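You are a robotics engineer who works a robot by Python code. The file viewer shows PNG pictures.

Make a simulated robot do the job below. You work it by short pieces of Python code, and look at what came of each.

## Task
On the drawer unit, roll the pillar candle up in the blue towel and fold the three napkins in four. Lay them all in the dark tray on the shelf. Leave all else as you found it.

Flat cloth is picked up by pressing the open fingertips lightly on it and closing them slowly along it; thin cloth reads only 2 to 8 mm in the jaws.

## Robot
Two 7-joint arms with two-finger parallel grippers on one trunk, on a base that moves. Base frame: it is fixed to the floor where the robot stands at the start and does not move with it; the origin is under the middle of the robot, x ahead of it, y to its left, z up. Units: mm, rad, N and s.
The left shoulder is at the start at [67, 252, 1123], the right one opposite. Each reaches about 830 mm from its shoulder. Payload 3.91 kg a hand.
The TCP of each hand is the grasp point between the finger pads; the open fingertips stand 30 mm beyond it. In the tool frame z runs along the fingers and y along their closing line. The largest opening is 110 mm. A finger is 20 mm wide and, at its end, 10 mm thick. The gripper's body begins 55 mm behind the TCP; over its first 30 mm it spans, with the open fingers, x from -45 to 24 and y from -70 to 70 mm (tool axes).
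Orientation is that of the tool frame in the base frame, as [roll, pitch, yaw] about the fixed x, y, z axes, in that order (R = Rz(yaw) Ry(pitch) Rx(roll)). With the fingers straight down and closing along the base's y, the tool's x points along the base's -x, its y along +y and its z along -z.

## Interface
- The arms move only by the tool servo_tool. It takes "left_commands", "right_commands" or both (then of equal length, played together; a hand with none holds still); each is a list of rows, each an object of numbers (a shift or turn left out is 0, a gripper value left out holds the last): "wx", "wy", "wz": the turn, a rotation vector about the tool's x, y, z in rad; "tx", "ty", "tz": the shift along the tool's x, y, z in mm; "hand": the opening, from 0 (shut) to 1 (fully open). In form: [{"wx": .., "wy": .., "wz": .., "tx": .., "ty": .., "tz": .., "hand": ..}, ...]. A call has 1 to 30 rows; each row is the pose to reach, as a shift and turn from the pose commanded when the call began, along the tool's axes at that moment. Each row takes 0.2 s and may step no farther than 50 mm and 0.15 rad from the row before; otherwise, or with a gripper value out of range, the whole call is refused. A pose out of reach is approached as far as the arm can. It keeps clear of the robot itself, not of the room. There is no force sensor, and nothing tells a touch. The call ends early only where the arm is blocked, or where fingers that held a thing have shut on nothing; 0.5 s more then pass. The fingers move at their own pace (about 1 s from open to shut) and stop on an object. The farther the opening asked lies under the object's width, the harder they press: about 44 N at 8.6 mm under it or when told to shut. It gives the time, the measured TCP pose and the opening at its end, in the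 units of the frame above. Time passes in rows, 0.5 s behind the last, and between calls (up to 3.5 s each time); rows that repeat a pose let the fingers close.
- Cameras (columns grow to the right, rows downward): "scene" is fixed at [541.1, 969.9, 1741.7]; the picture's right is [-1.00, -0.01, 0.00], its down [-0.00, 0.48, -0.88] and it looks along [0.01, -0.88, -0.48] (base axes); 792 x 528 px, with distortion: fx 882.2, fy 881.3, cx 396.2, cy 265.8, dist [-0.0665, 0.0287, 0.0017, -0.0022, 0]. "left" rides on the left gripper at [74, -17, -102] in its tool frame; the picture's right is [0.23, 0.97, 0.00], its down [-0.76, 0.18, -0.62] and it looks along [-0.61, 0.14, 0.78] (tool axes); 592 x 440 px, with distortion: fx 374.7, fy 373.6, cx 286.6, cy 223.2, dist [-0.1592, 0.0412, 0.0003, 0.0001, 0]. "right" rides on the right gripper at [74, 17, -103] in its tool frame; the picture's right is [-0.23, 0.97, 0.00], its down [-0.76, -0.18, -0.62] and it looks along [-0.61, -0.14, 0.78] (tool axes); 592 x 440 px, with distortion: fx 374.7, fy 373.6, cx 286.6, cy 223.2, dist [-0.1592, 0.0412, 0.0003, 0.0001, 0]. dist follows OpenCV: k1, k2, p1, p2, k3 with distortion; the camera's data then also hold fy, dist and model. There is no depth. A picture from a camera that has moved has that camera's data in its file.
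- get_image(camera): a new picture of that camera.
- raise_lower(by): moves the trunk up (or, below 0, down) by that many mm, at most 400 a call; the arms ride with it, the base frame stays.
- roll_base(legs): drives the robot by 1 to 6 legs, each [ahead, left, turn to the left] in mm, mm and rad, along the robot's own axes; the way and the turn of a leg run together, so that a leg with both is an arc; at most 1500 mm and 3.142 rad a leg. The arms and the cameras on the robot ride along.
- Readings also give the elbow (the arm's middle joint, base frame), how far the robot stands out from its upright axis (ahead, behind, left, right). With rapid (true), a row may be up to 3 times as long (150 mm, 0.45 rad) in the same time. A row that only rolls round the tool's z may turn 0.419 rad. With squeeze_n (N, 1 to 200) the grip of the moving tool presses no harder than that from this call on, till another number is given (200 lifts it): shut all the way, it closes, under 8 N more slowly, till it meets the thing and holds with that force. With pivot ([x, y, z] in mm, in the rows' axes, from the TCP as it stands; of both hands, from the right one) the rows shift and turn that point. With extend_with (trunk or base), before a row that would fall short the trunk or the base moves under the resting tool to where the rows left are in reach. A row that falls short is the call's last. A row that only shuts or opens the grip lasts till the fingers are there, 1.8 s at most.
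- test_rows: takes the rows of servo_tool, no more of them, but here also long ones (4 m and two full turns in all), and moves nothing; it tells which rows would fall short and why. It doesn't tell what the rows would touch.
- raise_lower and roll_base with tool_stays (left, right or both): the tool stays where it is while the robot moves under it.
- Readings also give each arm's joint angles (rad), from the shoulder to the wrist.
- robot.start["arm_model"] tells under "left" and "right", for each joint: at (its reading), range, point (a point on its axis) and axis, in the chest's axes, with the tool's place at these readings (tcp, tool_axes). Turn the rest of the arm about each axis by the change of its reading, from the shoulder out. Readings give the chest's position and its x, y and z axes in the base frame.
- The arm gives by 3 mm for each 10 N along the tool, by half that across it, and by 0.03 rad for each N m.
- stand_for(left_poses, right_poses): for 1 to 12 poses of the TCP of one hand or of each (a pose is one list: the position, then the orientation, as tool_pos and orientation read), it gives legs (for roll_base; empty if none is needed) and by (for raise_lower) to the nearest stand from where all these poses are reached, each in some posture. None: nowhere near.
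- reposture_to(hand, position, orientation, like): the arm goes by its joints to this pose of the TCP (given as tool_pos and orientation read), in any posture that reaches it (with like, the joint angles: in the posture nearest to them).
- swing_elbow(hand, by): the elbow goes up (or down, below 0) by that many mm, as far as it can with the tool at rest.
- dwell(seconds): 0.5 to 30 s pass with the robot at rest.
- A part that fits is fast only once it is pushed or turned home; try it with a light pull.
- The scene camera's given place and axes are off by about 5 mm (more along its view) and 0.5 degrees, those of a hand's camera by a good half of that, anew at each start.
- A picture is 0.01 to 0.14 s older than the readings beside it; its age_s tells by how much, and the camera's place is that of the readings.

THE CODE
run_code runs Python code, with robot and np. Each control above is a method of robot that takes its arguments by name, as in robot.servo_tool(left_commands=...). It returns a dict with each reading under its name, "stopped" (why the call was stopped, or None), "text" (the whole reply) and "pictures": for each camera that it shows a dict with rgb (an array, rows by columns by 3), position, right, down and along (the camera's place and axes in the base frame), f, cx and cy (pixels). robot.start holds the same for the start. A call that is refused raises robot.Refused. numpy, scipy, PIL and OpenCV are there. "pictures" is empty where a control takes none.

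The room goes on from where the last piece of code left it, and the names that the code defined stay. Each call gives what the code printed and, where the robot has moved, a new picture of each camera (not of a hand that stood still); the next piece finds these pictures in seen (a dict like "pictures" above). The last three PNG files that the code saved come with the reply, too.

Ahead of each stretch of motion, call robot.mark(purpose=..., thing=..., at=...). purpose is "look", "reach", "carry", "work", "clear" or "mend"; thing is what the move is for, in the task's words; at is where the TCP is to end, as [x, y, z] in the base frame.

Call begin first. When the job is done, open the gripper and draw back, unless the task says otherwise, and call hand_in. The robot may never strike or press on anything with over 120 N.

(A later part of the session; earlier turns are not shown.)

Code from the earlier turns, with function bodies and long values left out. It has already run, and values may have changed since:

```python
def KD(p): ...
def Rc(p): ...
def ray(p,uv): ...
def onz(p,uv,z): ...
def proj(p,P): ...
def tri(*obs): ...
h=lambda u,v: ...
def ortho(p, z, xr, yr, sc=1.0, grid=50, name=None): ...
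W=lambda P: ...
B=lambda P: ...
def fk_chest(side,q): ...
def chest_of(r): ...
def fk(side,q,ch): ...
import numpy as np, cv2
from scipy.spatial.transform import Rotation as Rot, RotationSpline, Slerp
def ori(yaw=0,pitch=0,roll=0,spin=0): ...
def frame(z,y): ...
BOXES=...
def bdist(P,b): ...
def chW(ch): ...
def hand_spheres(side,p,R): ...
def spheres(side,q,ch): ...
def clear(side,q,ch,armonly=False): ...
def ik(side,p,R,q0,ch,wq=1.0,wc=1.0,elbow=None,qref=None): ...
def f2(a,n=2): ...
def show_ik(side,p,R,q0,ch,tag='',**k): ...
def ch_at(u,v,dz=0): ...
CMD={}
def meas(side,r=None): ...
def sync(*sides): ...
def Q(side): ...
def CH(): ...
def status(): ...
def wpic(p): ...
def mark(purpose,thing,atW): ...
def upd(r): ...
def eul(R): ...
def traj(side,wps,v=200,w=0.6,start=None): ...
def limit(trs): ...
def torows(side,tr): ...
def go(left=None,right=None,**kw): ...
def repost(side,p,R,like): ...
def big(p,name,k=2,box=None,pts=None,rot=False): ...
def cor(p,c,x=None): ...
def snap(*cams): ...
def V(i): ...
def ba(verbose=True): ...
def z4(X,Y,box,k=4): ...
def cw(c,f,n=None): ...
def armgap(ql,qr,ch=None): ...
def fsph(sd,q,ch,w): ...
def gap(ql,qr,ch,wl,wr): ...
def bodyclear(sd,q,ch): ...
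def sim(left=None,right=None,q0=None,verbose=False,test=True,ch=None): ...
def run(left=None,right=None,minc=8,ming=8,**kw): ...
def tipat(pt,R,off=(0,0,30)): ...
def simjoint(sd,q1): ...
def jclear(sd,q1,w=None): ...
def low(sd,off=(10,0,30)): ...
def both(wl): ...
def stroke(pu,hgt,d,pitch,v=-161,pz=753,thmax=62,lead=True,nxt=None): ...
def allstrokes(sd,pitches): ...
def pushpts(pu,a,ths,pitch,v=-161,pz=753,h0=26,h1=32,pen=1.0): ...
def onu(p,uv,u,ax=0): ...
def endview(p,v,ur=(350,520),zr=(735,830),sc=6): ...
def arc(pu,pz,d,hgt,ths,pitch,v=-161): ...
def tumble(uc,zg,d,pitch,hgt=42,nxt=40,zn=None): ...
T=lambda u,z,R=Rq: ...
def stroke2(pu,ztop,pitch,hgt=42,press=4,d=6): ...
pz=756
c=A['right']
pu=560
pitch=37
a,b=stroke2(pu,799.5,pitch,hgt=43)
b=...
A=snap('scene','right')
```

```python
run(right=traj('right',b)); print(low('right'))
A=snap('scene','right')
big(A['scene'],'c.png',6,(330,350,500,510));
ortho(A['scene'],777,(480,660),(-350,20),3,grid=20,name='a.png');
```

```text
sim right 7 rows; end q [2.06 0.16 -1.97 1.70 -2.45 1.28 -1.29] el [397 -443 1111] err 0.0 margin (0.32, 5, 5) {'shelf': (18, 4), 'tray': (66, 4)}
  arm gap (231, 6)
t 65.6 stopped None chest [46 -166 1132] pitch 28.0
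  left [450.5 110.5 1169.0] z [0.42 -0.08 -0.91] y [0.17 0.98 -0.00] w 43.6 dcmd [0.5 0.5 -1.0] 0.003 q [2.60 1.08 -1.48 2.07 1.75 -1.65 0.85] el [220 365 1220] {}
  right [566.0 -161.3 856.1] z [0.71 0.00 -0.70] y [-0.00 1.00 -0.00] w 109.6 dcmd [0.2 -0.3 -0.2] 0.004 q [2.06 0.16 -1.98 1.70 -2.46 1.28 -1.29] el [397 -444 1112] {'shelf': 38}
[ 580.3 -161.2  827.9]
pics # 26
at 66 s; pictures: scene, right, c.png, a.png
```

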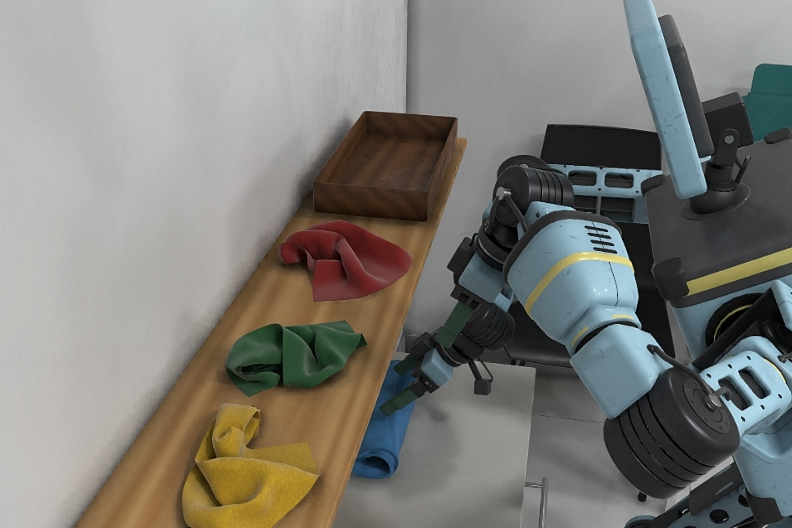

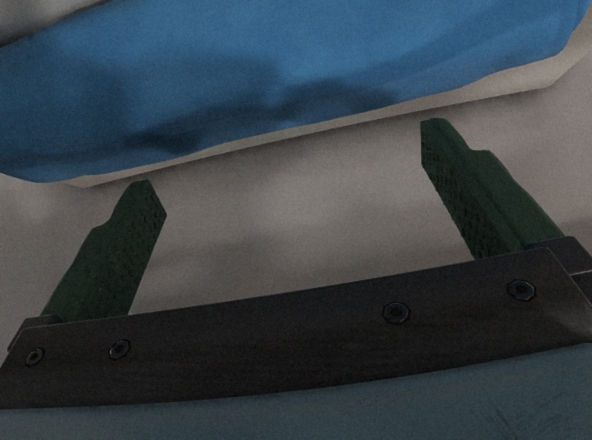

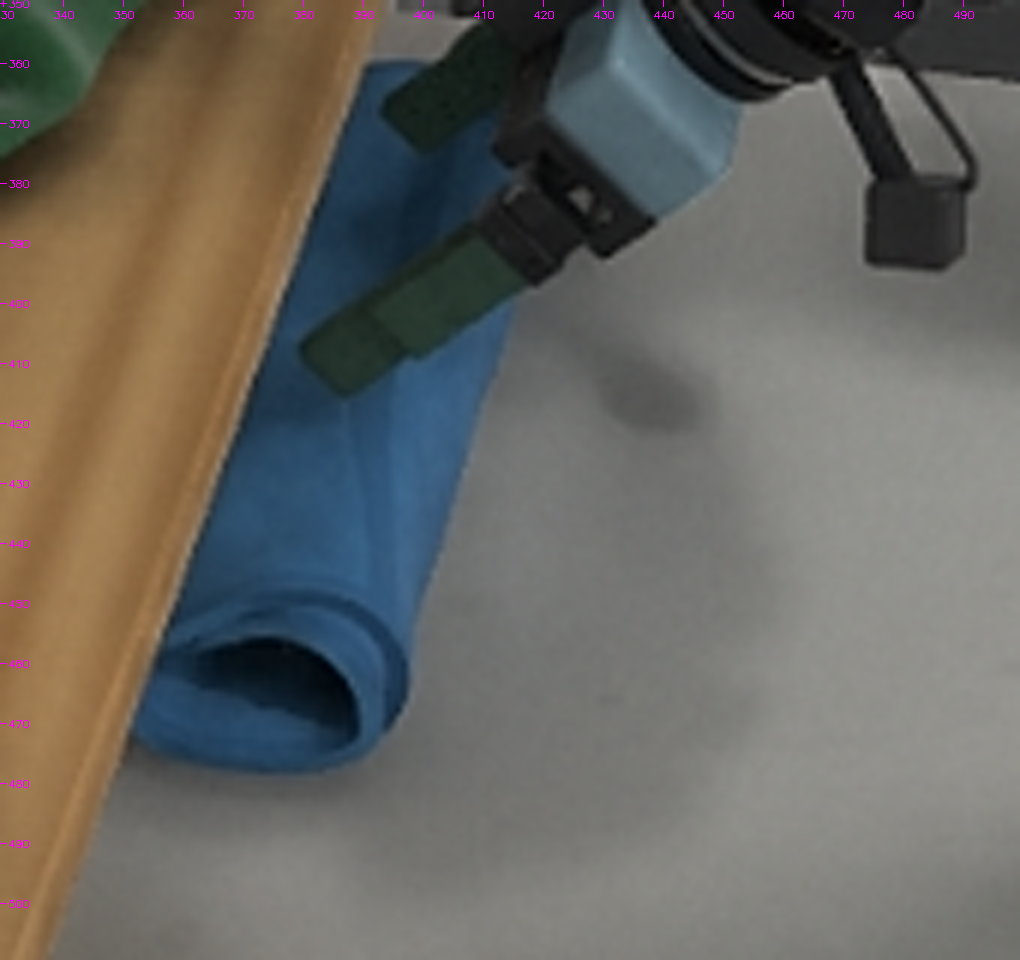

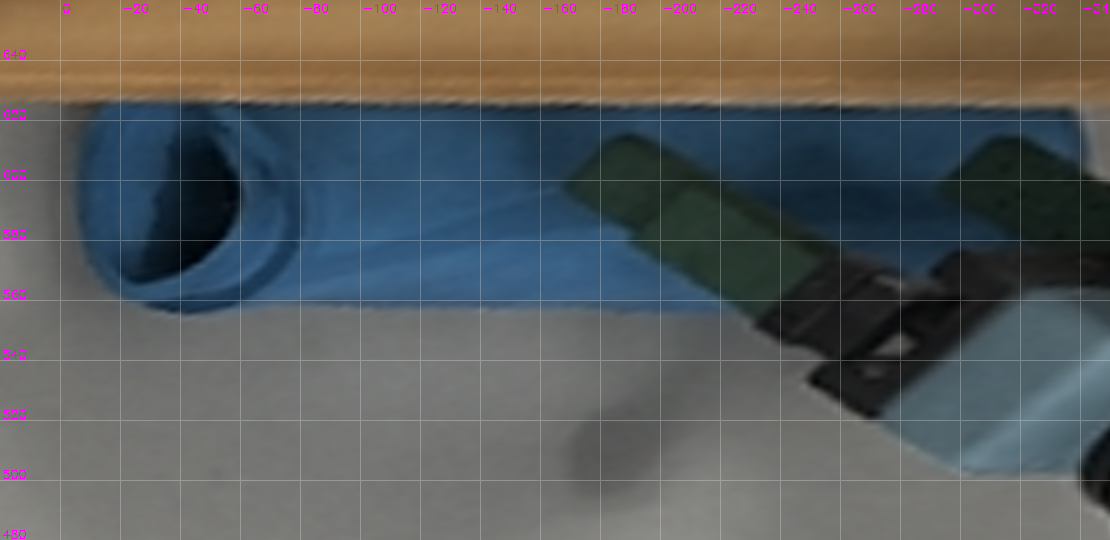

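```python
def rollori(tilt,lean): return Rot.from_euler('y',-lean,degrees=True).as_matrix()@ori(-90,-tilt)
for tilt,lean in ((35,0),(35,12),(38,15),(30,20),(25,25)):
    R=rollori(tilt,lean); print(tilt,lean,f2(R[:,2]))
    p=tipat([592,-163,784],R,(0,0,20))
    q,ep,er,el=ik('right',p,R,Q('right')+[0,0,0,0,0,0,1.3],CH(),wq=20,wc=0); print('  nat',f2(q),f2(el,0),round(clear('right',q,CH())['shelf']))
    q=show_ik('right',p,R,q,CH(),'  grasp',wc=3)
    for v in (-500,-630):
        show_ik('right',tipat([614,v,1112],R,(0,0,20)),R,[2.5,.6,-1.5,1.2,-1.3,1.4,q[6]],CH(),'  tray %d'%v)
```

```text
35 0 [-0.00 0.57 -0.82]
  nat [1.62 0.30 -1.31 1.16 -1.55 1.08 -0.88] [363 -488 989] 13
  grasp right [1.44 0.22 -0.96 1.15 -1.83 1.28 -0.91] err 0.0 0.000 elbow [343 -466 945] {'shelf': 30, 'unit': 75, 'wall': 140, 'tray': 55}
  tray -500 right [2.40 0.75 -1.69 0.85 -0.84 1.71 -1.34] err 0.0 0.000 elbow [315 -622 1206] {'shelf': 82, 'unit': 395, 'wall': 118, 'tray': 26}
  tray -630 right [2.40 0.61 -2.02 0.19 -0.67 1.98 -1.82] err 15.0 0.028 elbow [341 -587 1205] {'shelf': 78, 'unit': 392, 'wall': 132, 'tray': 23}
35 12 [0.17 0.57 -0.80]
  nat [1.66 0.39 -1.47 1.35 -1.67 0.84 -0.78] [360 -517 1002] 18
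  grasp right [1.54 0.36 -1.27 1.35 -1.80 0.97 -0.81] err 0.0 0.000 elbow [348 -510 971] {'shelf': 30, 'unit': 62, 'wall': 152, 'tray': 56}
  tray -500 right [2.28 0.89 -1.42 1.12 -1.04 1.56 -1.31] err 0.0 0.000 elbow [290 -659 1177] {'shelf': 69, 'unit': 391, 'wall': 130, 'tray': 17}
  tray -630 right [2.48 0.80 -1.97 0.55 -0.69 1.72 -1.80] err 0.0 0.000 elbow [299 -638 1214] {'shelf': 69, 'unit': 402, 'wall': 130, 'tray': 17}
38 15 [0.20 0.62 -0.76]
  nat [1.65 0.42 -1.47 1.38 -1.67 0.76 -0.81] [355 -526 998] 28
  grasp right [1.62 0.42 -1.43 1.38 -1.69 0.79 -0.82] err 0.0 0.000 elbow [352 -525 991] {'shelf': 30, 'unit': 55, 'wall': 154, 'tray': 57}
  tray -500 right [2.25 0.93 -1.40 1.15 -1.01 1.51 -1.34] err 0.0 0.000 elbow [283 -667 1169] {'shelf': 62, 'unit': 391, 'wall': 132, 'tray': 11}
  tray -630 right [2.41 0.86 -1.75 0.60 -0.80 1.72 -1.79] err 0.0 0.000 elbow [292 -651 1199] {'shelf': 62, 'unit': 398, 'wall': 132, 'tray': 11}
30 20 [0.30 0.50 -0.81]
  nat [1.79 0.40 -1.69 1.46 -1.86 0.71 -0.52] [370 -520 1035] 14
  grasp right [1.62 0.40 -1.43 1.46 -1.98 0.87 -0.61] err 0.0 0.000 elbow [354 -519 990] {'shelf': 30, 'unit': 58, 'wall': 164, 'tray': 57}
  tray -500 right [2.30 0.97 -1.44 1.30 -1.15 1.43 -1.27] err 0.0 0.000 elbow [271 -675 1176] {'shelf': 66, 'unit': 395, 'wall': 142, 'tray': 18}
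  tray -630 right [2.30 0.98 -1.42 0.89 -1.13 1.63 -1.64] err 0.0 0.000 elbow [267 -678 1178] {'shelf': 66, 'unit': 396, 'wall': 142, 'tray': 18}
25 25 [0.38 0.42 -0.82]
  nat [1.87 0.37 -1.81 1.52 -2.06 0.71 -0.29] [378 -512 1055] 14
  grasp right [1.69 0.39 -1.55 1.52 -2.14 0.86 -0.42] err 0.0 0.000 elbow [362 -517 1008] {'shelf': 30, 'unit': 57, 'wall': 173, 'tray': 59}
  tray -500 right [2.32 1.01 -1.46 1.42 -1.25 1.35 -1.22] err 0.0 0.000 elbow [260 -683 1178] {'shelf': 65, 'unit': 397, 'wall': 151, 'tray': 22}
  tray -630 right [2.32 1.06 -1.44 1.08 -1.20 1.51 -1.58] err 0.0 0.000 elbow [247 -694 1174] {'shelf': 65, 'unit': 399, 'wall': 151, 'tray': 22}
at 66 s; pictures: none, as the robot has not moved
```

```python
Rr=rollori(38,12); pg=tipat([594,-163,785],Rr,(0,0,20)); print(pg)
mid=Slerp([0,1],Rot.from_matrix([CMD['right'][1],Rr]))
w=[([520,-190,858],mid(.45).as_matrix(),1,6),([540,-205,843],mid(.9).as_matrix(),1,6),(pg-Rr[:,2]*40+[-4,0,2],Rr,1,2)]
tr=traj('right',w)
for p,R,_ in tr: print([f2(p+R@[x,y,30],0) for y in (-60,60) for x in (0,)])
sim(right=tr+traj('right',[(pg,Rr,1,2)],start=tr[-1]))
```

```text
[ 590.7 -175.3  800.4]
['[568 -226 829]', '[578 -107 840]']
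['[550 -230 823]', '[571 -113 844]']
['[533 -232 818]', '[566 -120 847]']
['[519 -232 814]', '[563 -127 850]']
['[507 -231 810]', '[562 -134 852]']
['[498 -229 808]', '[565 -140 854]']
['[492 -226 806]', '[569 -147 854]']
['[488 -222 804]', '[574 -155 853]']
['[485 -217 802]', '[580 -162 850]']
['[484 -211 801]', '[587 -169 846]']
['[485 -205 800]', '[594 -175 841]']
['[489 -197 801]', '[602 -181 836]']
['[503 -190 799]', '[619 -182 830]']
['[526 -181 798]', '[644 -181 823]']
sim right 16 rows; end q [1.62 0.39 -1.41 1.33 -1.63 0.84 -0.86] el [355 -519 991] err 0.1 margin (0.47, 5, 0) {'shelf': (5, 13), 'unit': (59, 15), 'tray': (32, 13)}
  arm gap (233, 0)
at 66 s; pictures: scene
```

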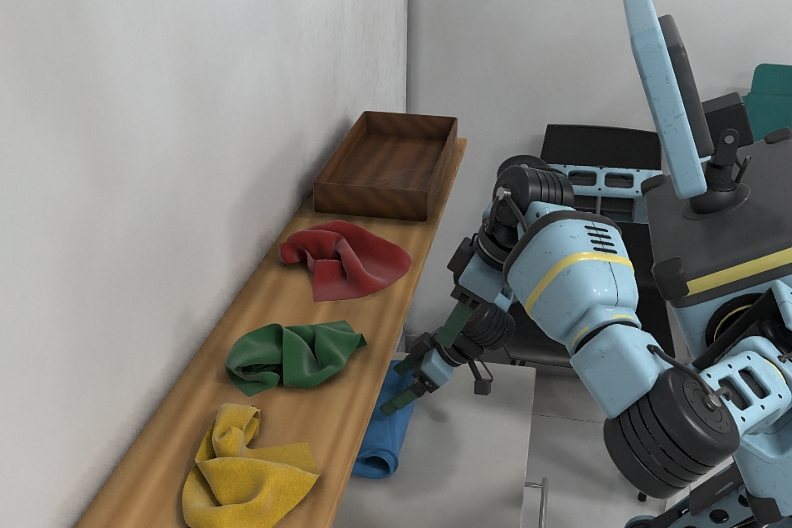

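```python
Rr=rollori(38,14); pg=tipat([594,-163,785],Rr,(0,0,20)); R1=rollori(38,26)
mid=Slerp([0,1],Rot.from_matrix([CMD['right'][1],R1]))
w=[([522,-188,855],mid(.5).as_matrix(),1,5),([548,-200,836],mid(.95).as_matrix(),1,5),([578,-193,822],rollori(38,24),1,2),(pg,Rr,.95,2)]
tr=traj('right',w)
for p,R,_ in tr[-6:]: print([f2(p+R@[x,y,30],0) for y in (-60,60) for x in (0,)])
mark('reach','blue towel',pg)
run(right=tr,minc=12)
A=snap('scene','right')
big(A['right'],'a.png',2);big(A['scene'],'c.png',6,(330,330,500,510));
```

```text
['[501 -196 787]', '[601 -171 849]']
['[506 -187 786]', '[611 -178 842]']
['[519 -182 782]', '[627 -178 834]']
['[533 -175 776]', '[642 -175 825]']
['[537 -167 770]', '[650 -167 809]']
['[538 -157 763]', '[654 -157 792]']
sim right 24 rows; end q [1.62 0.41 -1.42 1.36 -1.67 0.80 -0.84] el [354 -522 992] err 0.1 margin (0.43, 5, 0) {'shelf': (27, 22), 'unit': (57, 23), 'tray': (53, 23)}
  arm gap (234, 0)
t 71.2 stopped None chest [46 -167 1133] pitch 28.0
  left [450.4 110.5 1169.0] z [0.42 -0.07 -0.91] y [0.17 0.98 -0.00] w 43.6 dcmd [0.4 0.5 -1.0] 0.002 q [2.60 1.08 -1.48 2.07 1.75 -1.64 0.85] el [219 365 1221] {}
  right [590.5 -174.7 799.9] z [0.19 0.61 -0.77] y [0.97 -0.00 0.24] w 104.6 dcmd [0.3 0.6 -0.4] 0.004 q [1.63 0.40 -1.43 1.35 -1.66 0.80 -0.84] el [354 -522 994] {'shelf': 26, 'unit': 57, 'tray': 52}
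pics # 27
at 71 s; pictures: scene, right, a.png, c.png
```

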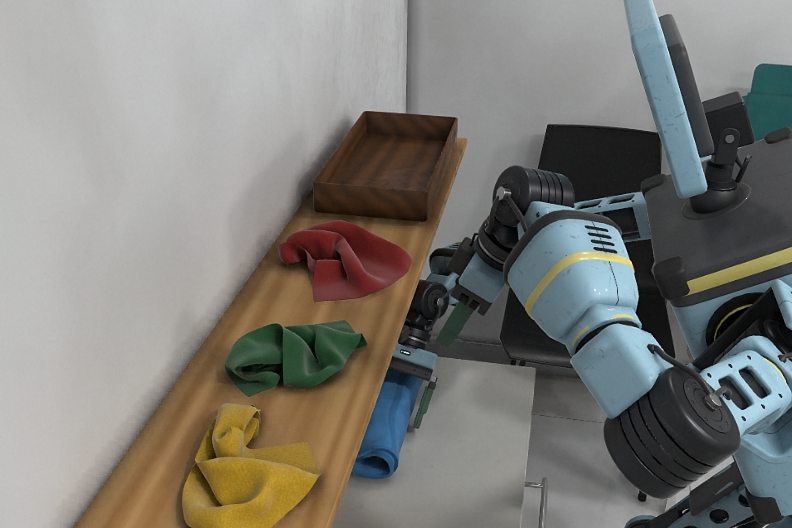

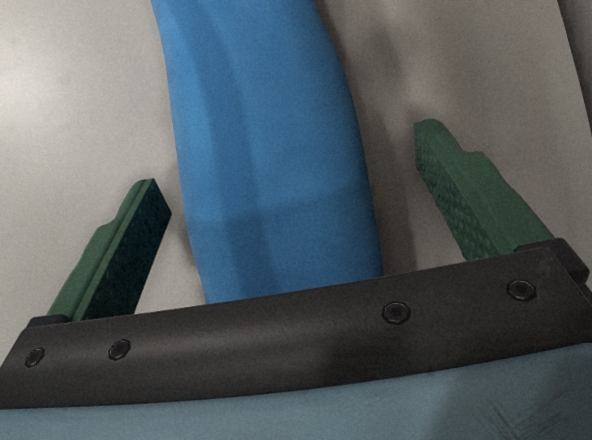

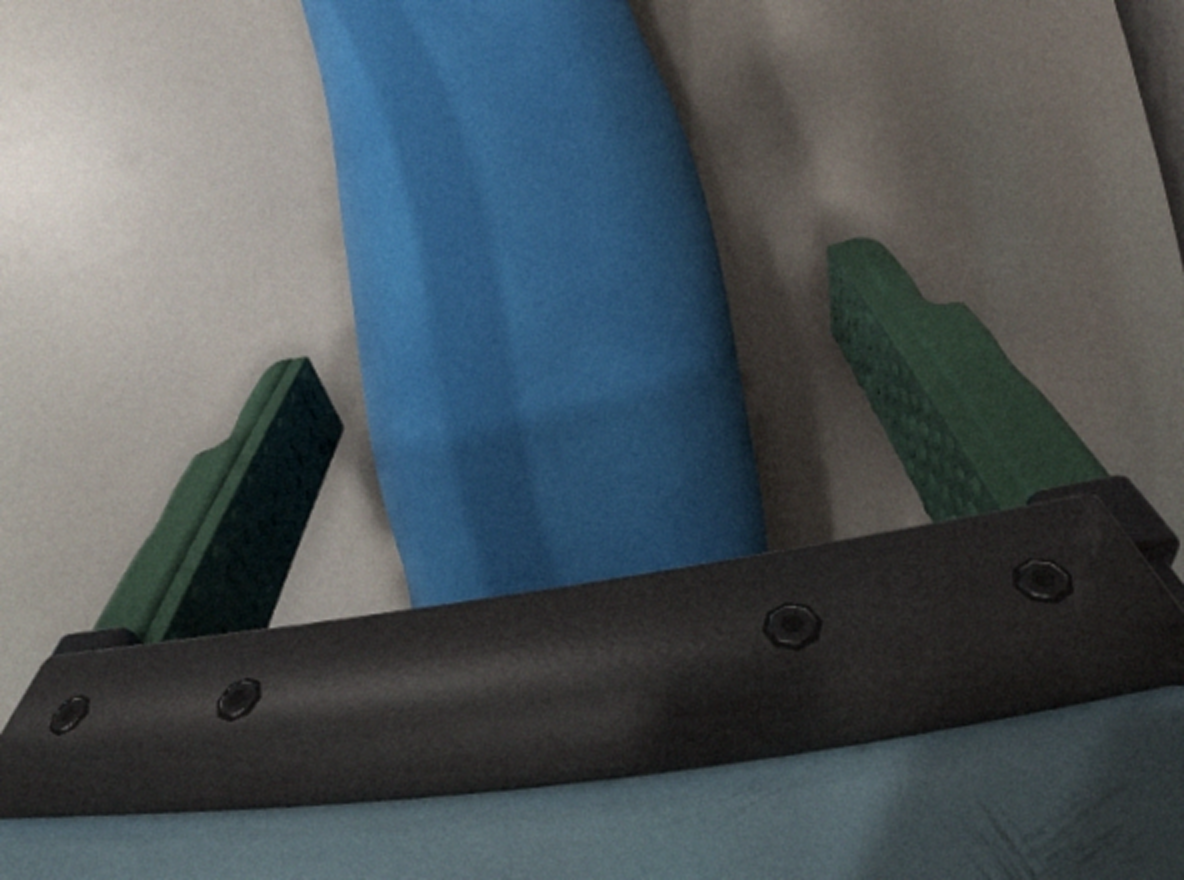

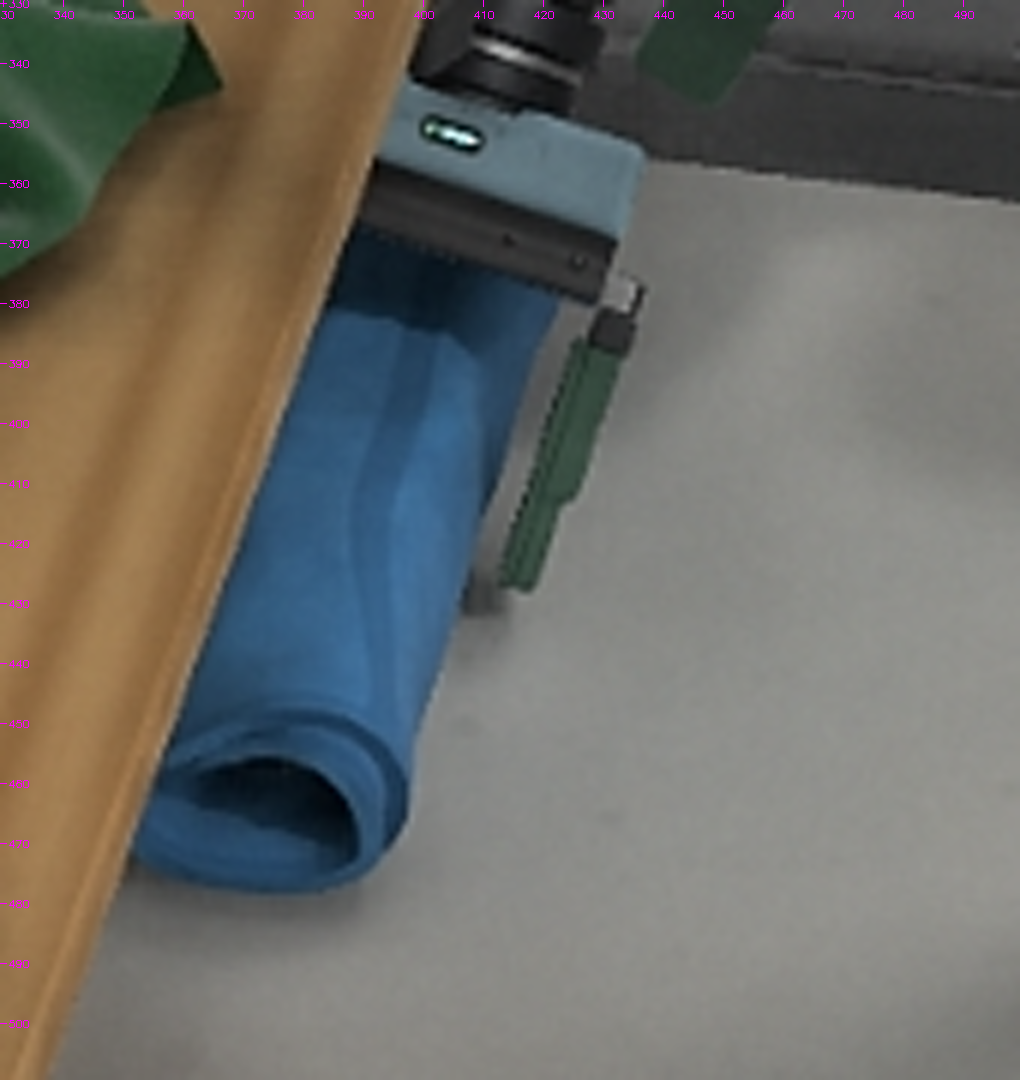

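```python
pg2=pg+[-4,0,-4]
go(right=traj('right',[(pg+[-3,0,-1],Rr,.8,1),(pg2,Rr,.65,1),(pg2,Rr,0,1),(None,None,0,1)]),squeeze_n=30); status()
A=snap('scene','right')
big(A['scene'],'c.png',6,(330,330,500,510));
```

```text
t 73.8 stopped None chest [46 -167 1133] pitch 27.9
  left [450.1 110.5 1169.1] z [0.42 -0.07 -0.91] y [0.17 0.98 -0.00] w 43.6 dcmd [0.1 0.5 -0.9] 0.002 q [2.60 1.08 -1.48 2.07 1.75 -1.64 0.85] el [219 365 1221] {}
  right [585.6 -175.1 797.1] z [0.19 0.61 -0.77] y [0.97 0.00 0.24] w 51.5 dcmd [-0.6 0.3 0.8] 0.003 q [1.62 0.41 -1.44 1.37 -1.67 0.79 -0.83] el [353 -524 992] {'shelf': 30, 'unit': 54, 'tray': 57}
pics # 28
at 74 s; pictures: scene, right, c.png
```

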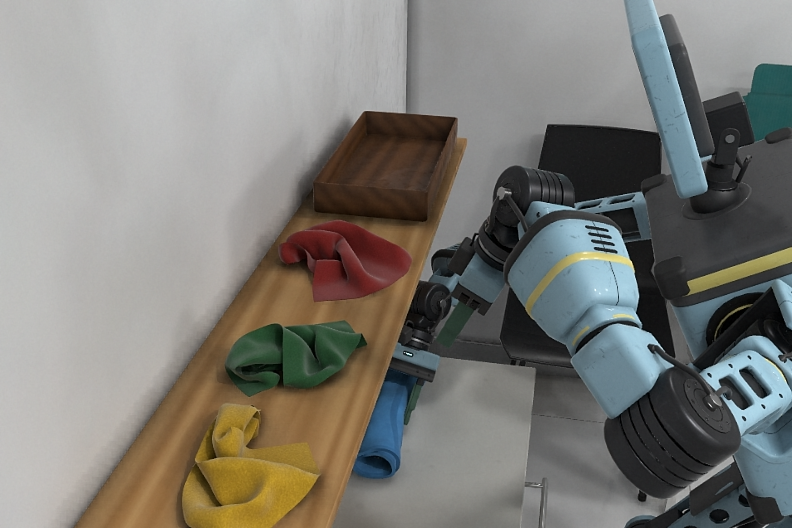

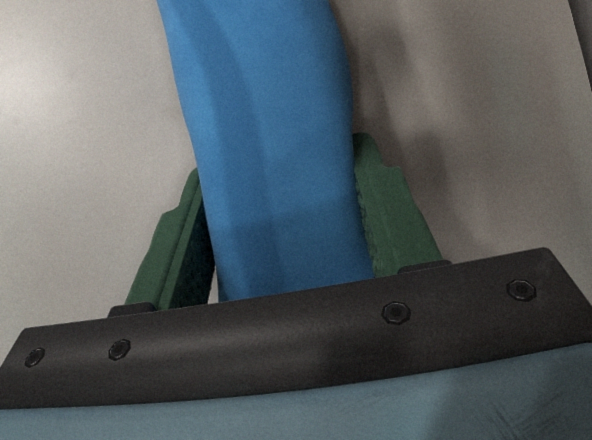

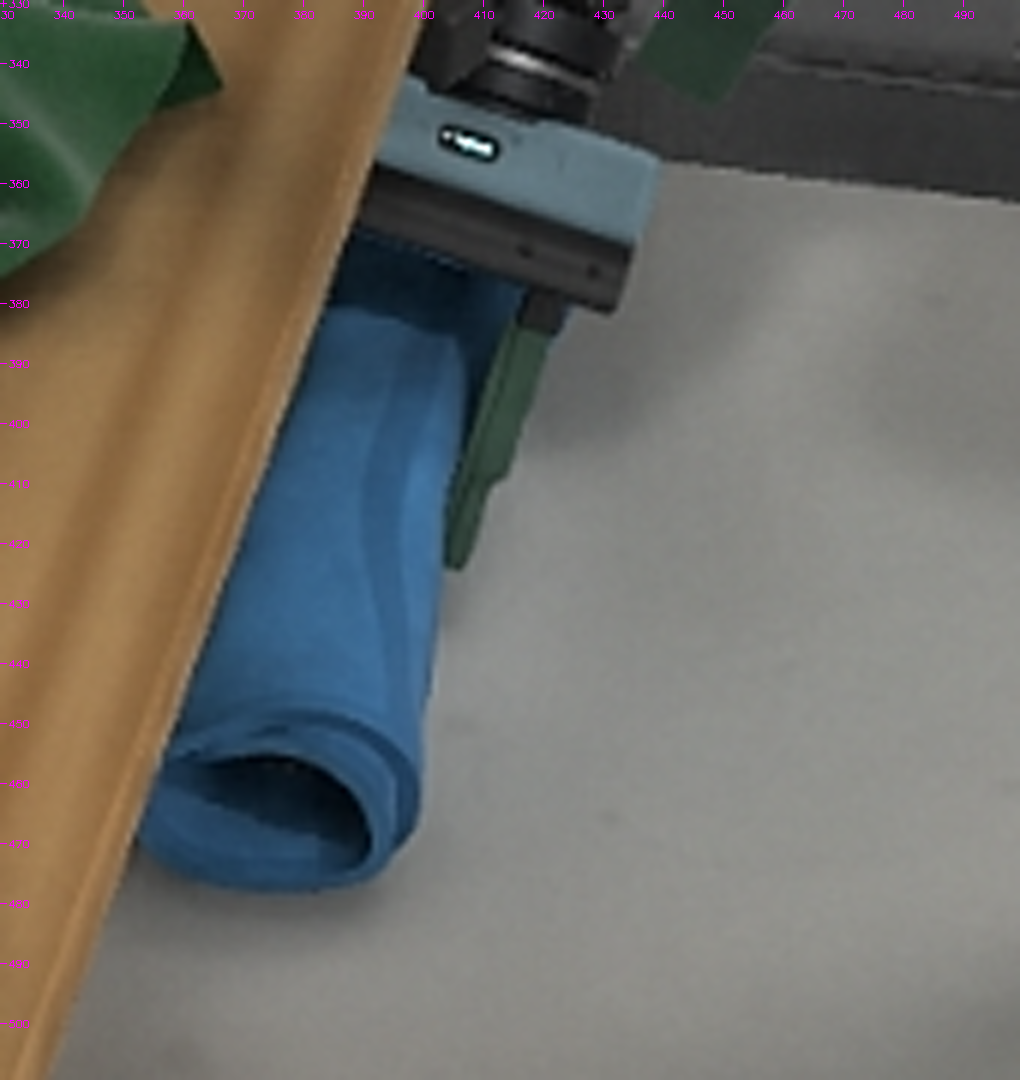

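```python
off=CMD['right'][0]-np.array([590,-163,778.])
C=lambda u,v,z,n: (np.array([u,v,z])+off,Rr,0,n)
w=[C(575,-166,792,1),C(480,-205,825,3),C(445,-320,990,5),C(470,-470,1190,6),C(640,-600,1215,6)]
tr=traj('right',w)
print([round(bdist(np.array([p-off]),BOXES['shelf'])[0]) for p,_,_ in tr])
mark('carry','blue towel',np.array([617,-625,1104])+off)
run(right=tr,minc=12)
A=snap('scene','right')
big(A['right'],'a.png',2);big(A['scene'],'c.png',5,(290,0,520,240));
```

```text
[258, 247, 241, 233, 216, 190, 162, 135, 114, 99, 94, 98, 114, 131, 140, 140, 139, 139, 142, 144, 145]
sim right 21 rows; end q [2.47 0.58 -1.26 0.20 -1.27 1.95 -1.75] el [330 -576 1251] err 20.6 margin (0.06, 6, 20) {'shelf': (26, 0), 'unit': (67, 0), 'tray': (54, 0)}
  arm gap (314, 1)
right hand would fall short: row 21 (row 21: joint 6 at its end (1 is at the shoulder); short by 30.0 mm and 0.0 rad; no clear posture reaches the last pose from here; it does with the base 100.0 mm ahead and 0.0 to the left; it does with the tool turned by [0.0, -0.419, -0.314] rad about the base axes; with extend_with the robot looks for a place from which the rows are in reach)
Traceback (most recent call last):
  File "code61", line 8, in <module>
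    run(right=tr,minc=12)
    ~~~^^^^^^^^^^^^^^^^^^
RuntimeError: not run: check failed
at 74 s; pictures: scene
```

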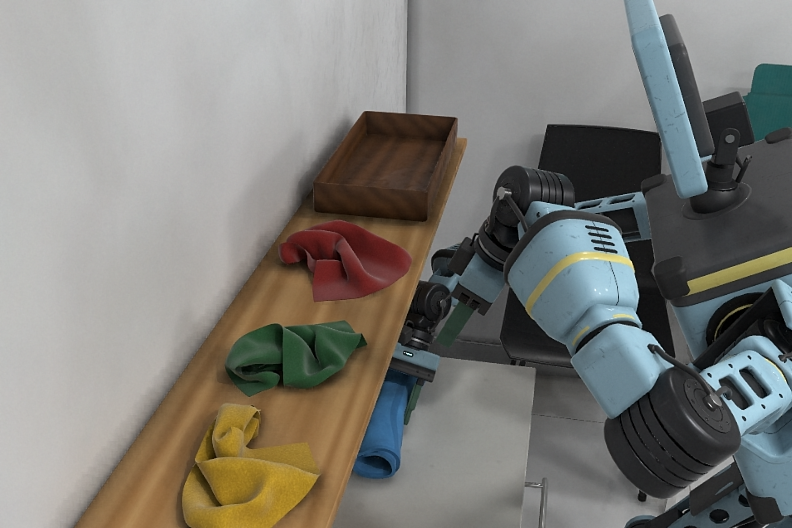

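```python
ct=Rr.T@(-off)
def C(u,v,z,lean,n,hand=0):
    R=rollori(38,lean); return (np.array([u,v,z])-R@ct,R,hand,n)
w=[C(575,-166,792,14,1),C(480,-205,825,14,3),C(450,-320,990,18,5),C(485,-470,1180,27,6),C(630,-595,1200,35,5)]
tr=traj('right',w)
print([round(bdist(np.array([p+R@ct]),BOXES['tray'])[0]) for p,R,_ in tr])
tr2=traj('right',[C(630,-620,1140,30,3),C(618,-625,1104,16,3)],start=tr[-1])
o=sim(right=tr+tr2)
assert o['ok']
mark('carry','blue towel',tr2[-1][0])
run(right=tr,minc=12)
A=snap('scene','right')
big(A['right'],'a.png',2);big(A['scene'],'c.png',5,(290,0,520,240));
```

```text
[338, 325, 313, 300, 276, 243, 206, 171, 142, 119, 106, 100, 94, 94, 93, 86, 75, 70, 73, 74]
sim right 26 rows; end q [2.18 0.86 -1.13 0.65 -1.23 1.81 -1.70] el [300 -652 1164] err 0.2 margin (0.2, 6, 25) {'shelf': (26, 0), 'unit': (67, 0), 'tray': (5, 25)}
  arm gap (314, 1)
sim right 20 rows; end q [2.22 0.93 -1.01 0.92 -1.23 1.61 -1.64] el [278 -670 1175] err 0.2 margin (0.29, 4, 8) {'shelf': (26, 0), 'unit': (67, 0), 'tray': (54, 0)}
  arm gap (314, 1)
t 78.4 stopped None chest [45 -166 1136] pitch 27.7
  left [450.1 110.3 1169.2] z [0.42 -0.08 -0.91] y [0.17 0.98 -0.00] w 43.6 dcmd [0.1 0.3 -0.8] 0.002 q [2.59 1.08 -1.49 2.07 1.74 -1.64 0.85] el [219 366 1223] {}
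  right [620.0 -607.2 1215.3] z [0.45 0.61 -0.65] y [0.82 -0.00 0.57] w 50.2 dcmd [0.1 0.2 -0.4] 0.002 q [2.20 0.93 -0.99 0.92 -1.24 1.61 -1.64] el [277 -670 1175] {}
pics # 29
at 79 s; pictures: scene, right, a.png, c.png
```

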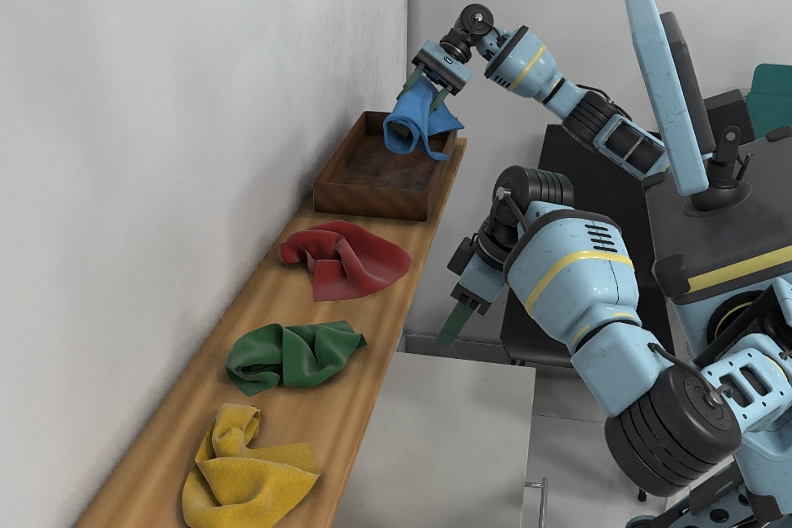

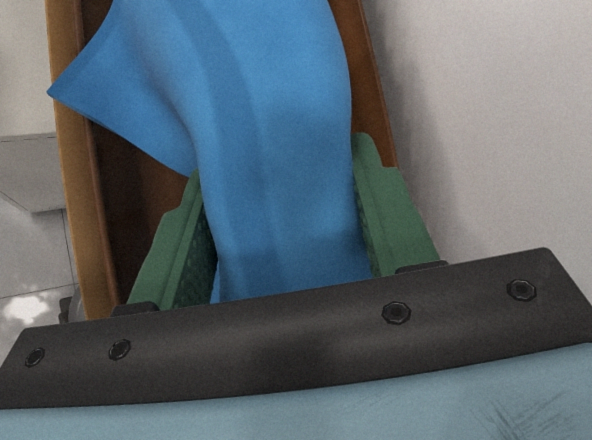

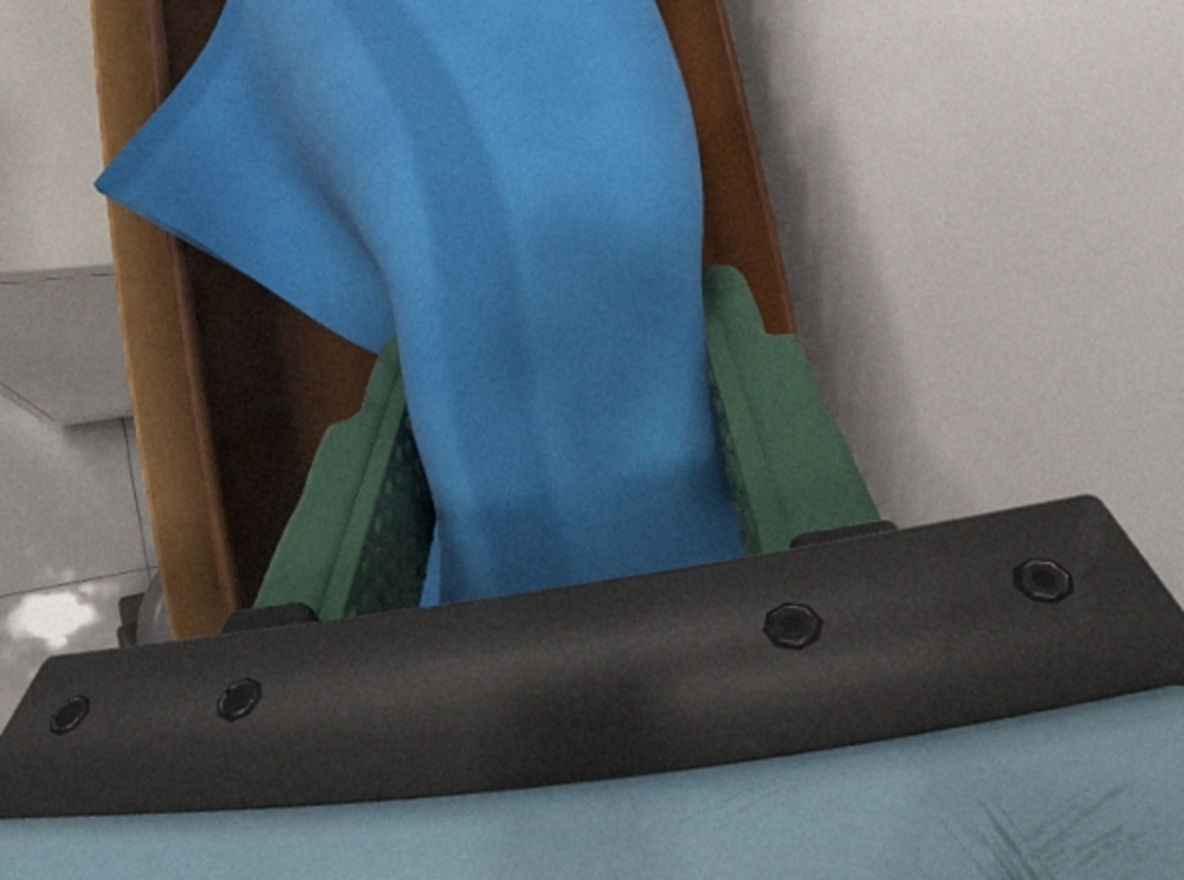

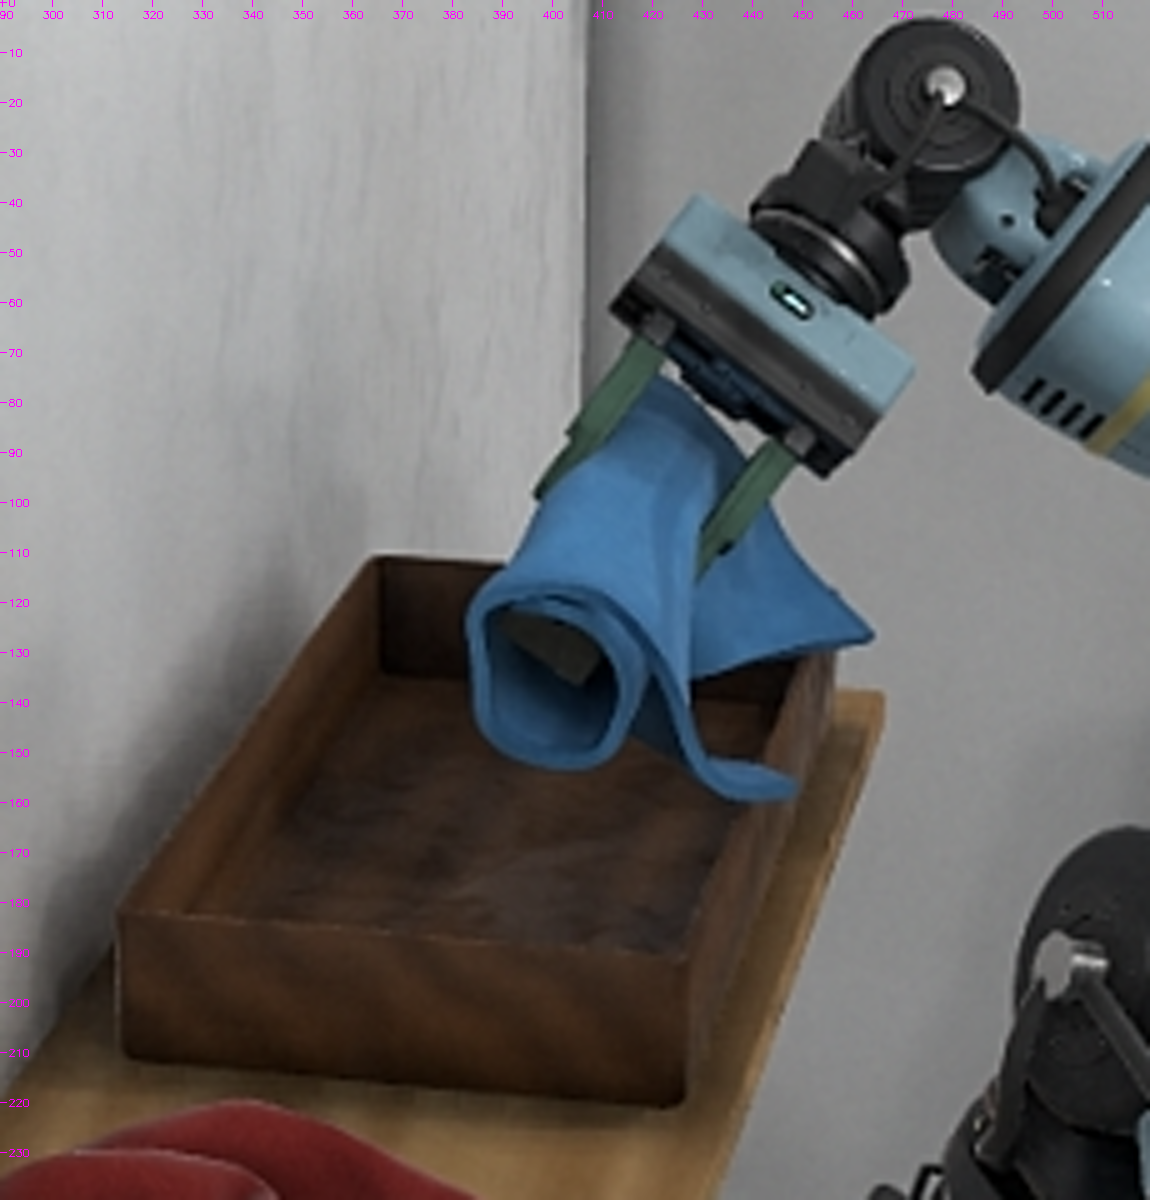

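```python
b_=(290,0)
print('right corner',tri((A['scene'],z4(876,636,b_,5)),(A['right'],h(95,185))))
for v in (-455,-470,-490): print('left corner',onu(A['scene'],[z4(797,788,b_,5),z4(740,800,b_,5),z4(560,770,b_,5),z4(570,590,b_,5)],v,1)[:,[0,2]].ravel())
for z in (1122,1126): print('tray',onz(A['scene'],[z4(118,912,b_,5),z4(686,958,b_,5),z4(372,556,b_,5),(457.5,117.5)],z)[:,:2].ravel())
print('rim from hand cam',onz(A['right'],[h(152,10),h(228,600),h(722,5),h(795,330)],1126)[:,:2].ravel())
print('far floor',onz(A['scene'],[z4(383,672,b_,5),z4(770,708,b_,5)],1075))
```

```text
right corner (array([ 537.3, -549.5, 1181.7]), [14.8, 14.8])
left corner [ 539.2 1155.7  560.  1149.4  627.1 1155.9  623.9 1225.5]
left corner [ 541.  1149.9  562.  1143.5  629.8 1150.   626.6 1220.3]
left corner [ 543.4 1142.   564.7 1135.5  633.4 1142.2  630.1 1213.4]
tray [ 773.2 -370.9  566.2 -370.2  770.9 -782.1  562.9 -778.9]
tray [ 770.5 -361.8  564.8 -361.1  768.3 -770.4  561.5 -767.2]
rim from hand cam [ 565.7 -474.   563.4 -633.4  765.6 -453.   766.1 -583.7]
far floor [[ 762.5 -763.7 1075. ]
 [ 588.3 -753.  1075. ]]
at 79 s; pictures: none, as the robot has not moved
```

```python
print('left corner',tri((A['scene'],z4(795,790,b_,5)),(A['right'],h(95,185))))
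for v in (-700,-720,-740): print('right corner',onu(A['scene'],[z4(876,636,b_,5)],v,1))
for u,v,z,lean in ((680,-560,1190,45),(690,-560,1180,40),(700,-560,1170,40),(690,-600,1170,40),(680,-620,1150,35),(670,-625,1130,28),(700,-520,1170,35),(720,-510,1170,40),(720,-510,1120,25),(725,-505,1106,20)):
    p,R,_,_=C(u,v,z,lean,1); show_ik('right',p,R,Q('right'),CH(),str((u,v,z,lean)),wq=5,wc=0)
```

```text
left corner (array([ 547.9, -524.6, 1127.6]), [0.4, 0.4])
right corner [[ 538.  -700.  1129.8]]
right corner [[ 540.  -720.  1122.7]]
right corner [[ 542.1 -740.  1115.7]]
(680, -560, 1190, 45) right [2.12 0.87 -0.97 0.95 -1.27 1.39 -1.73] err 0.0 0.000 elbow [294 -658 1159] {'shelf': 104, 'unit': 386, 'wall': 105, 'tray': 48}
(690, -560, 1180, 40) right [2.17 0.79 -1.00 0.79 -1.28 1.47 -1.75] err 0.0 0.000 elbow [311 -638 1171] {'shelf': 100, 'unit': 385, 'wall': 88, 'tray': 44}
(700, -560, 1170, 40) right [2.16 0.76 -1.00 0.73 -1.29 1.46 -1.79] err 0.0 0.000 elbow [318 -630 1171] {'shelf': 90, 'unit': 384, 'wall': 78, 'tray': 34}
(690, -600, 1170, 40) right [2.20 0.77 -1.00 0.60 -1.28 1.53 -1.90] err 0.0 0.000 elbow [315 -631 1180] {'shelf': 90, 'unit': 386, 'wall': 88, 'tray': 34}
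(680, -620, 1150, 35) right [2.23 0.73 -1.04 0.43 -1.30 1.63 -1.96] err 0.1 0.000 elbow [322 -621 1189] {'shelf': 77, 'unit': 387, 'wall': 91, 'tray': 21}
(670, -625, 1130, 28) right [2.28 0.65 -1.08 0.23 -1.34 1.73 -2.01] err 1.4 0.003 elbow [335 -597 1202] {'shelf': 66, 'unit': 388, 'wall': 94, 'tray': 10}
(700, -520, 1170, 35) right [2.18 0.71 -1.03 0.77 -1.30 1.48 -1.66] err 0.0 0.000 elbow [328 -617 1175] {'shelf': 97, 'unit': 382, 'wall': 71, 'tray': 41}
(720, -510, 1170, 40) right [2.16 0.69 -1.02 0.76 -1.31 1.40 -1.72] err 0.0 0.000 elbow [333 -610 1171] {'shelf': 90, 'unit': 377, 'wall': 58, 'tray': 34}
(720, -510, 1120, 25) right [2.24 0.46 -1.09 0.24 -1.34 1.61 -1.84] err 0.7 0.002 elbow [366 -541 1198] {'shelf': 60, 'unit': 378, 'wall': 39, 'tray': 4}
(725, -505, 1106, 20) right [2.23 0.42 -1.02 0.19 -1.43 1.65 -1.81] err 10.2 0.022 elbow [371 -529 1196] {'shelf': 49, 'unit': 374, 'wall': 38, 'tray': -7}
at 79 s; pictures: none, as the robot has not moved
```

```python
tr=traj('right',[C(665,-588,1200,41,2),C(692,-585,1185,42,2)])
mark('carry','blue towel',tr2[-1][0])
run(right=tr,minc=12)
A=snap('scene','right')
big(A['scene'],'c.png',5,(290,0,520,240));
```

```text
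sim right 4 rows; end q [2.20 0.78 -0.99 0.68 -1.28 1.50 -1.85] el [313 -635 1178] err 0.1 margin (0.44, 6, 0) {'tray': (47, 3)}
  arm gap (539, 3)
t 80.1 stopped None chest [45 -166 1136] pitch 27.7
  left [450.3 110.2 1169.1] z [0.42 -0.07 -0.91] y [0.17 0.98 -0.00] w 43.6 dcmd [0.3 0.2 -0.9] 0.002 q [2.59 1.08 -1.49 2.07 1.74 -1.64 0.85] el [219 366 1223] {}
  right [680.6 -597.3 1198.7] z [0.53 0.62 -0.59] y [0.75 -0.00 0.67] w 50.2 dcmd [0.6 0.1 -0.7] 0.004 q [2.19 0.78 -0.98 0.68 -1.29 1.50 -1.85] el [314 -634 1178] {'tray': 46}
pics # 30
at 80 s; pictures: scene, right, c.png
```

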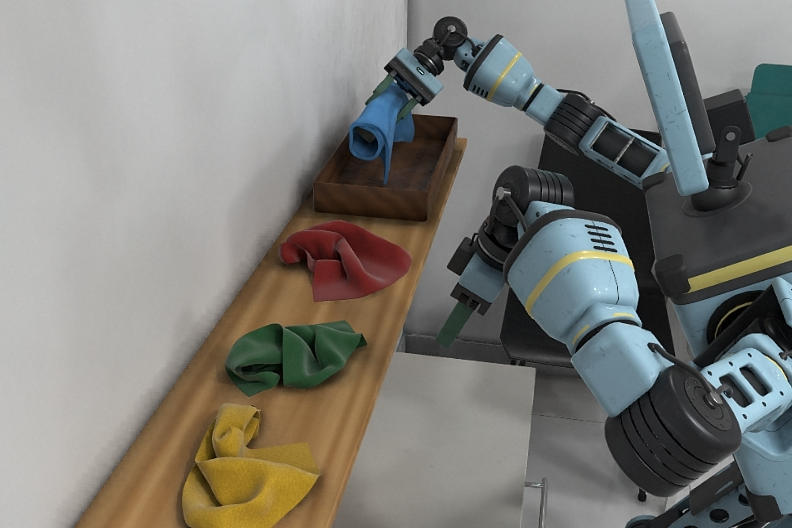

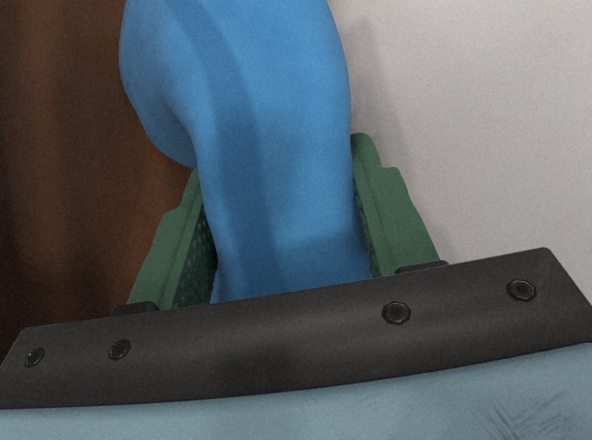

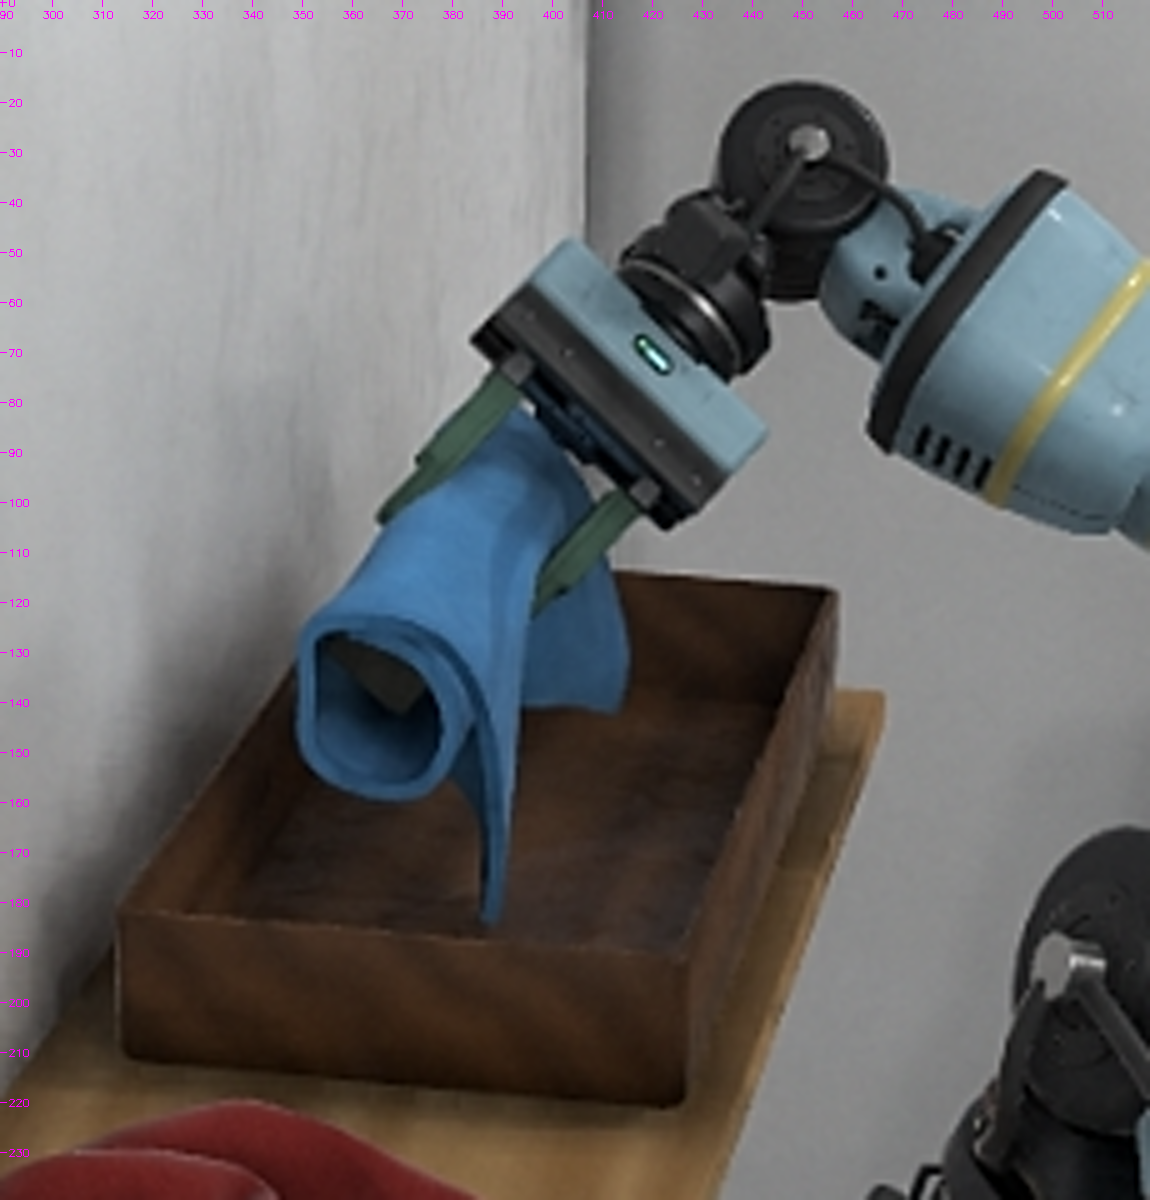

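```python
tr=traj('right',[C(688,-612,1168,41,2),C(668,-617,1149,35,2),C(641,-618,1126,25,2),C(621,-618,1107,15,2),C(620,-618,1104.5,14,1)])
mark('carry','blue towel',tr[-1][0])
run(right=tr,minc=2)
A=snap('scene','right')
big(A['scene'],'c.png',5,(290,0,520,240)); big(A['right'],'a.png',2);
```

```text
sim right 9 rows; end q [2.17 0.82 -1.12 0.61 -1.25 1.83 -1.69] el [307 -643 1169] err 0.1 margin (0.18, 6, 8) {'shelf': (58, 8), 'tray': (5, 8)}
  arm gap (538, 0)
t 82.9 stopped None chest [45 -166 1136] pitch 27.7
  left [450.2 110.7 1168.8] z [0.42 -0.07 -0.91] y [0.17 0.98 -0.00] w 43.6 dcmd [0.2 0.7 -1.2] 0.002 q [2.59 1.08 -1.49 2.07 1.74 -1.64 0.85] el [219 366 1223] {}
  right [616.9 -629.9 1125.8] z [0.19 0.62 -0.76] y [0.97 0.00 0.24] w 49.8 dcmd [0.8 0.4 3.0] 0.005 q [2.17 0.81 -1.07 0.59 -1.29 1.85 -1.69] el [310 -641 1169] {'tray': 7}
pics # 31
at 83 s; pictures: scene, right, c.png, a.png
```

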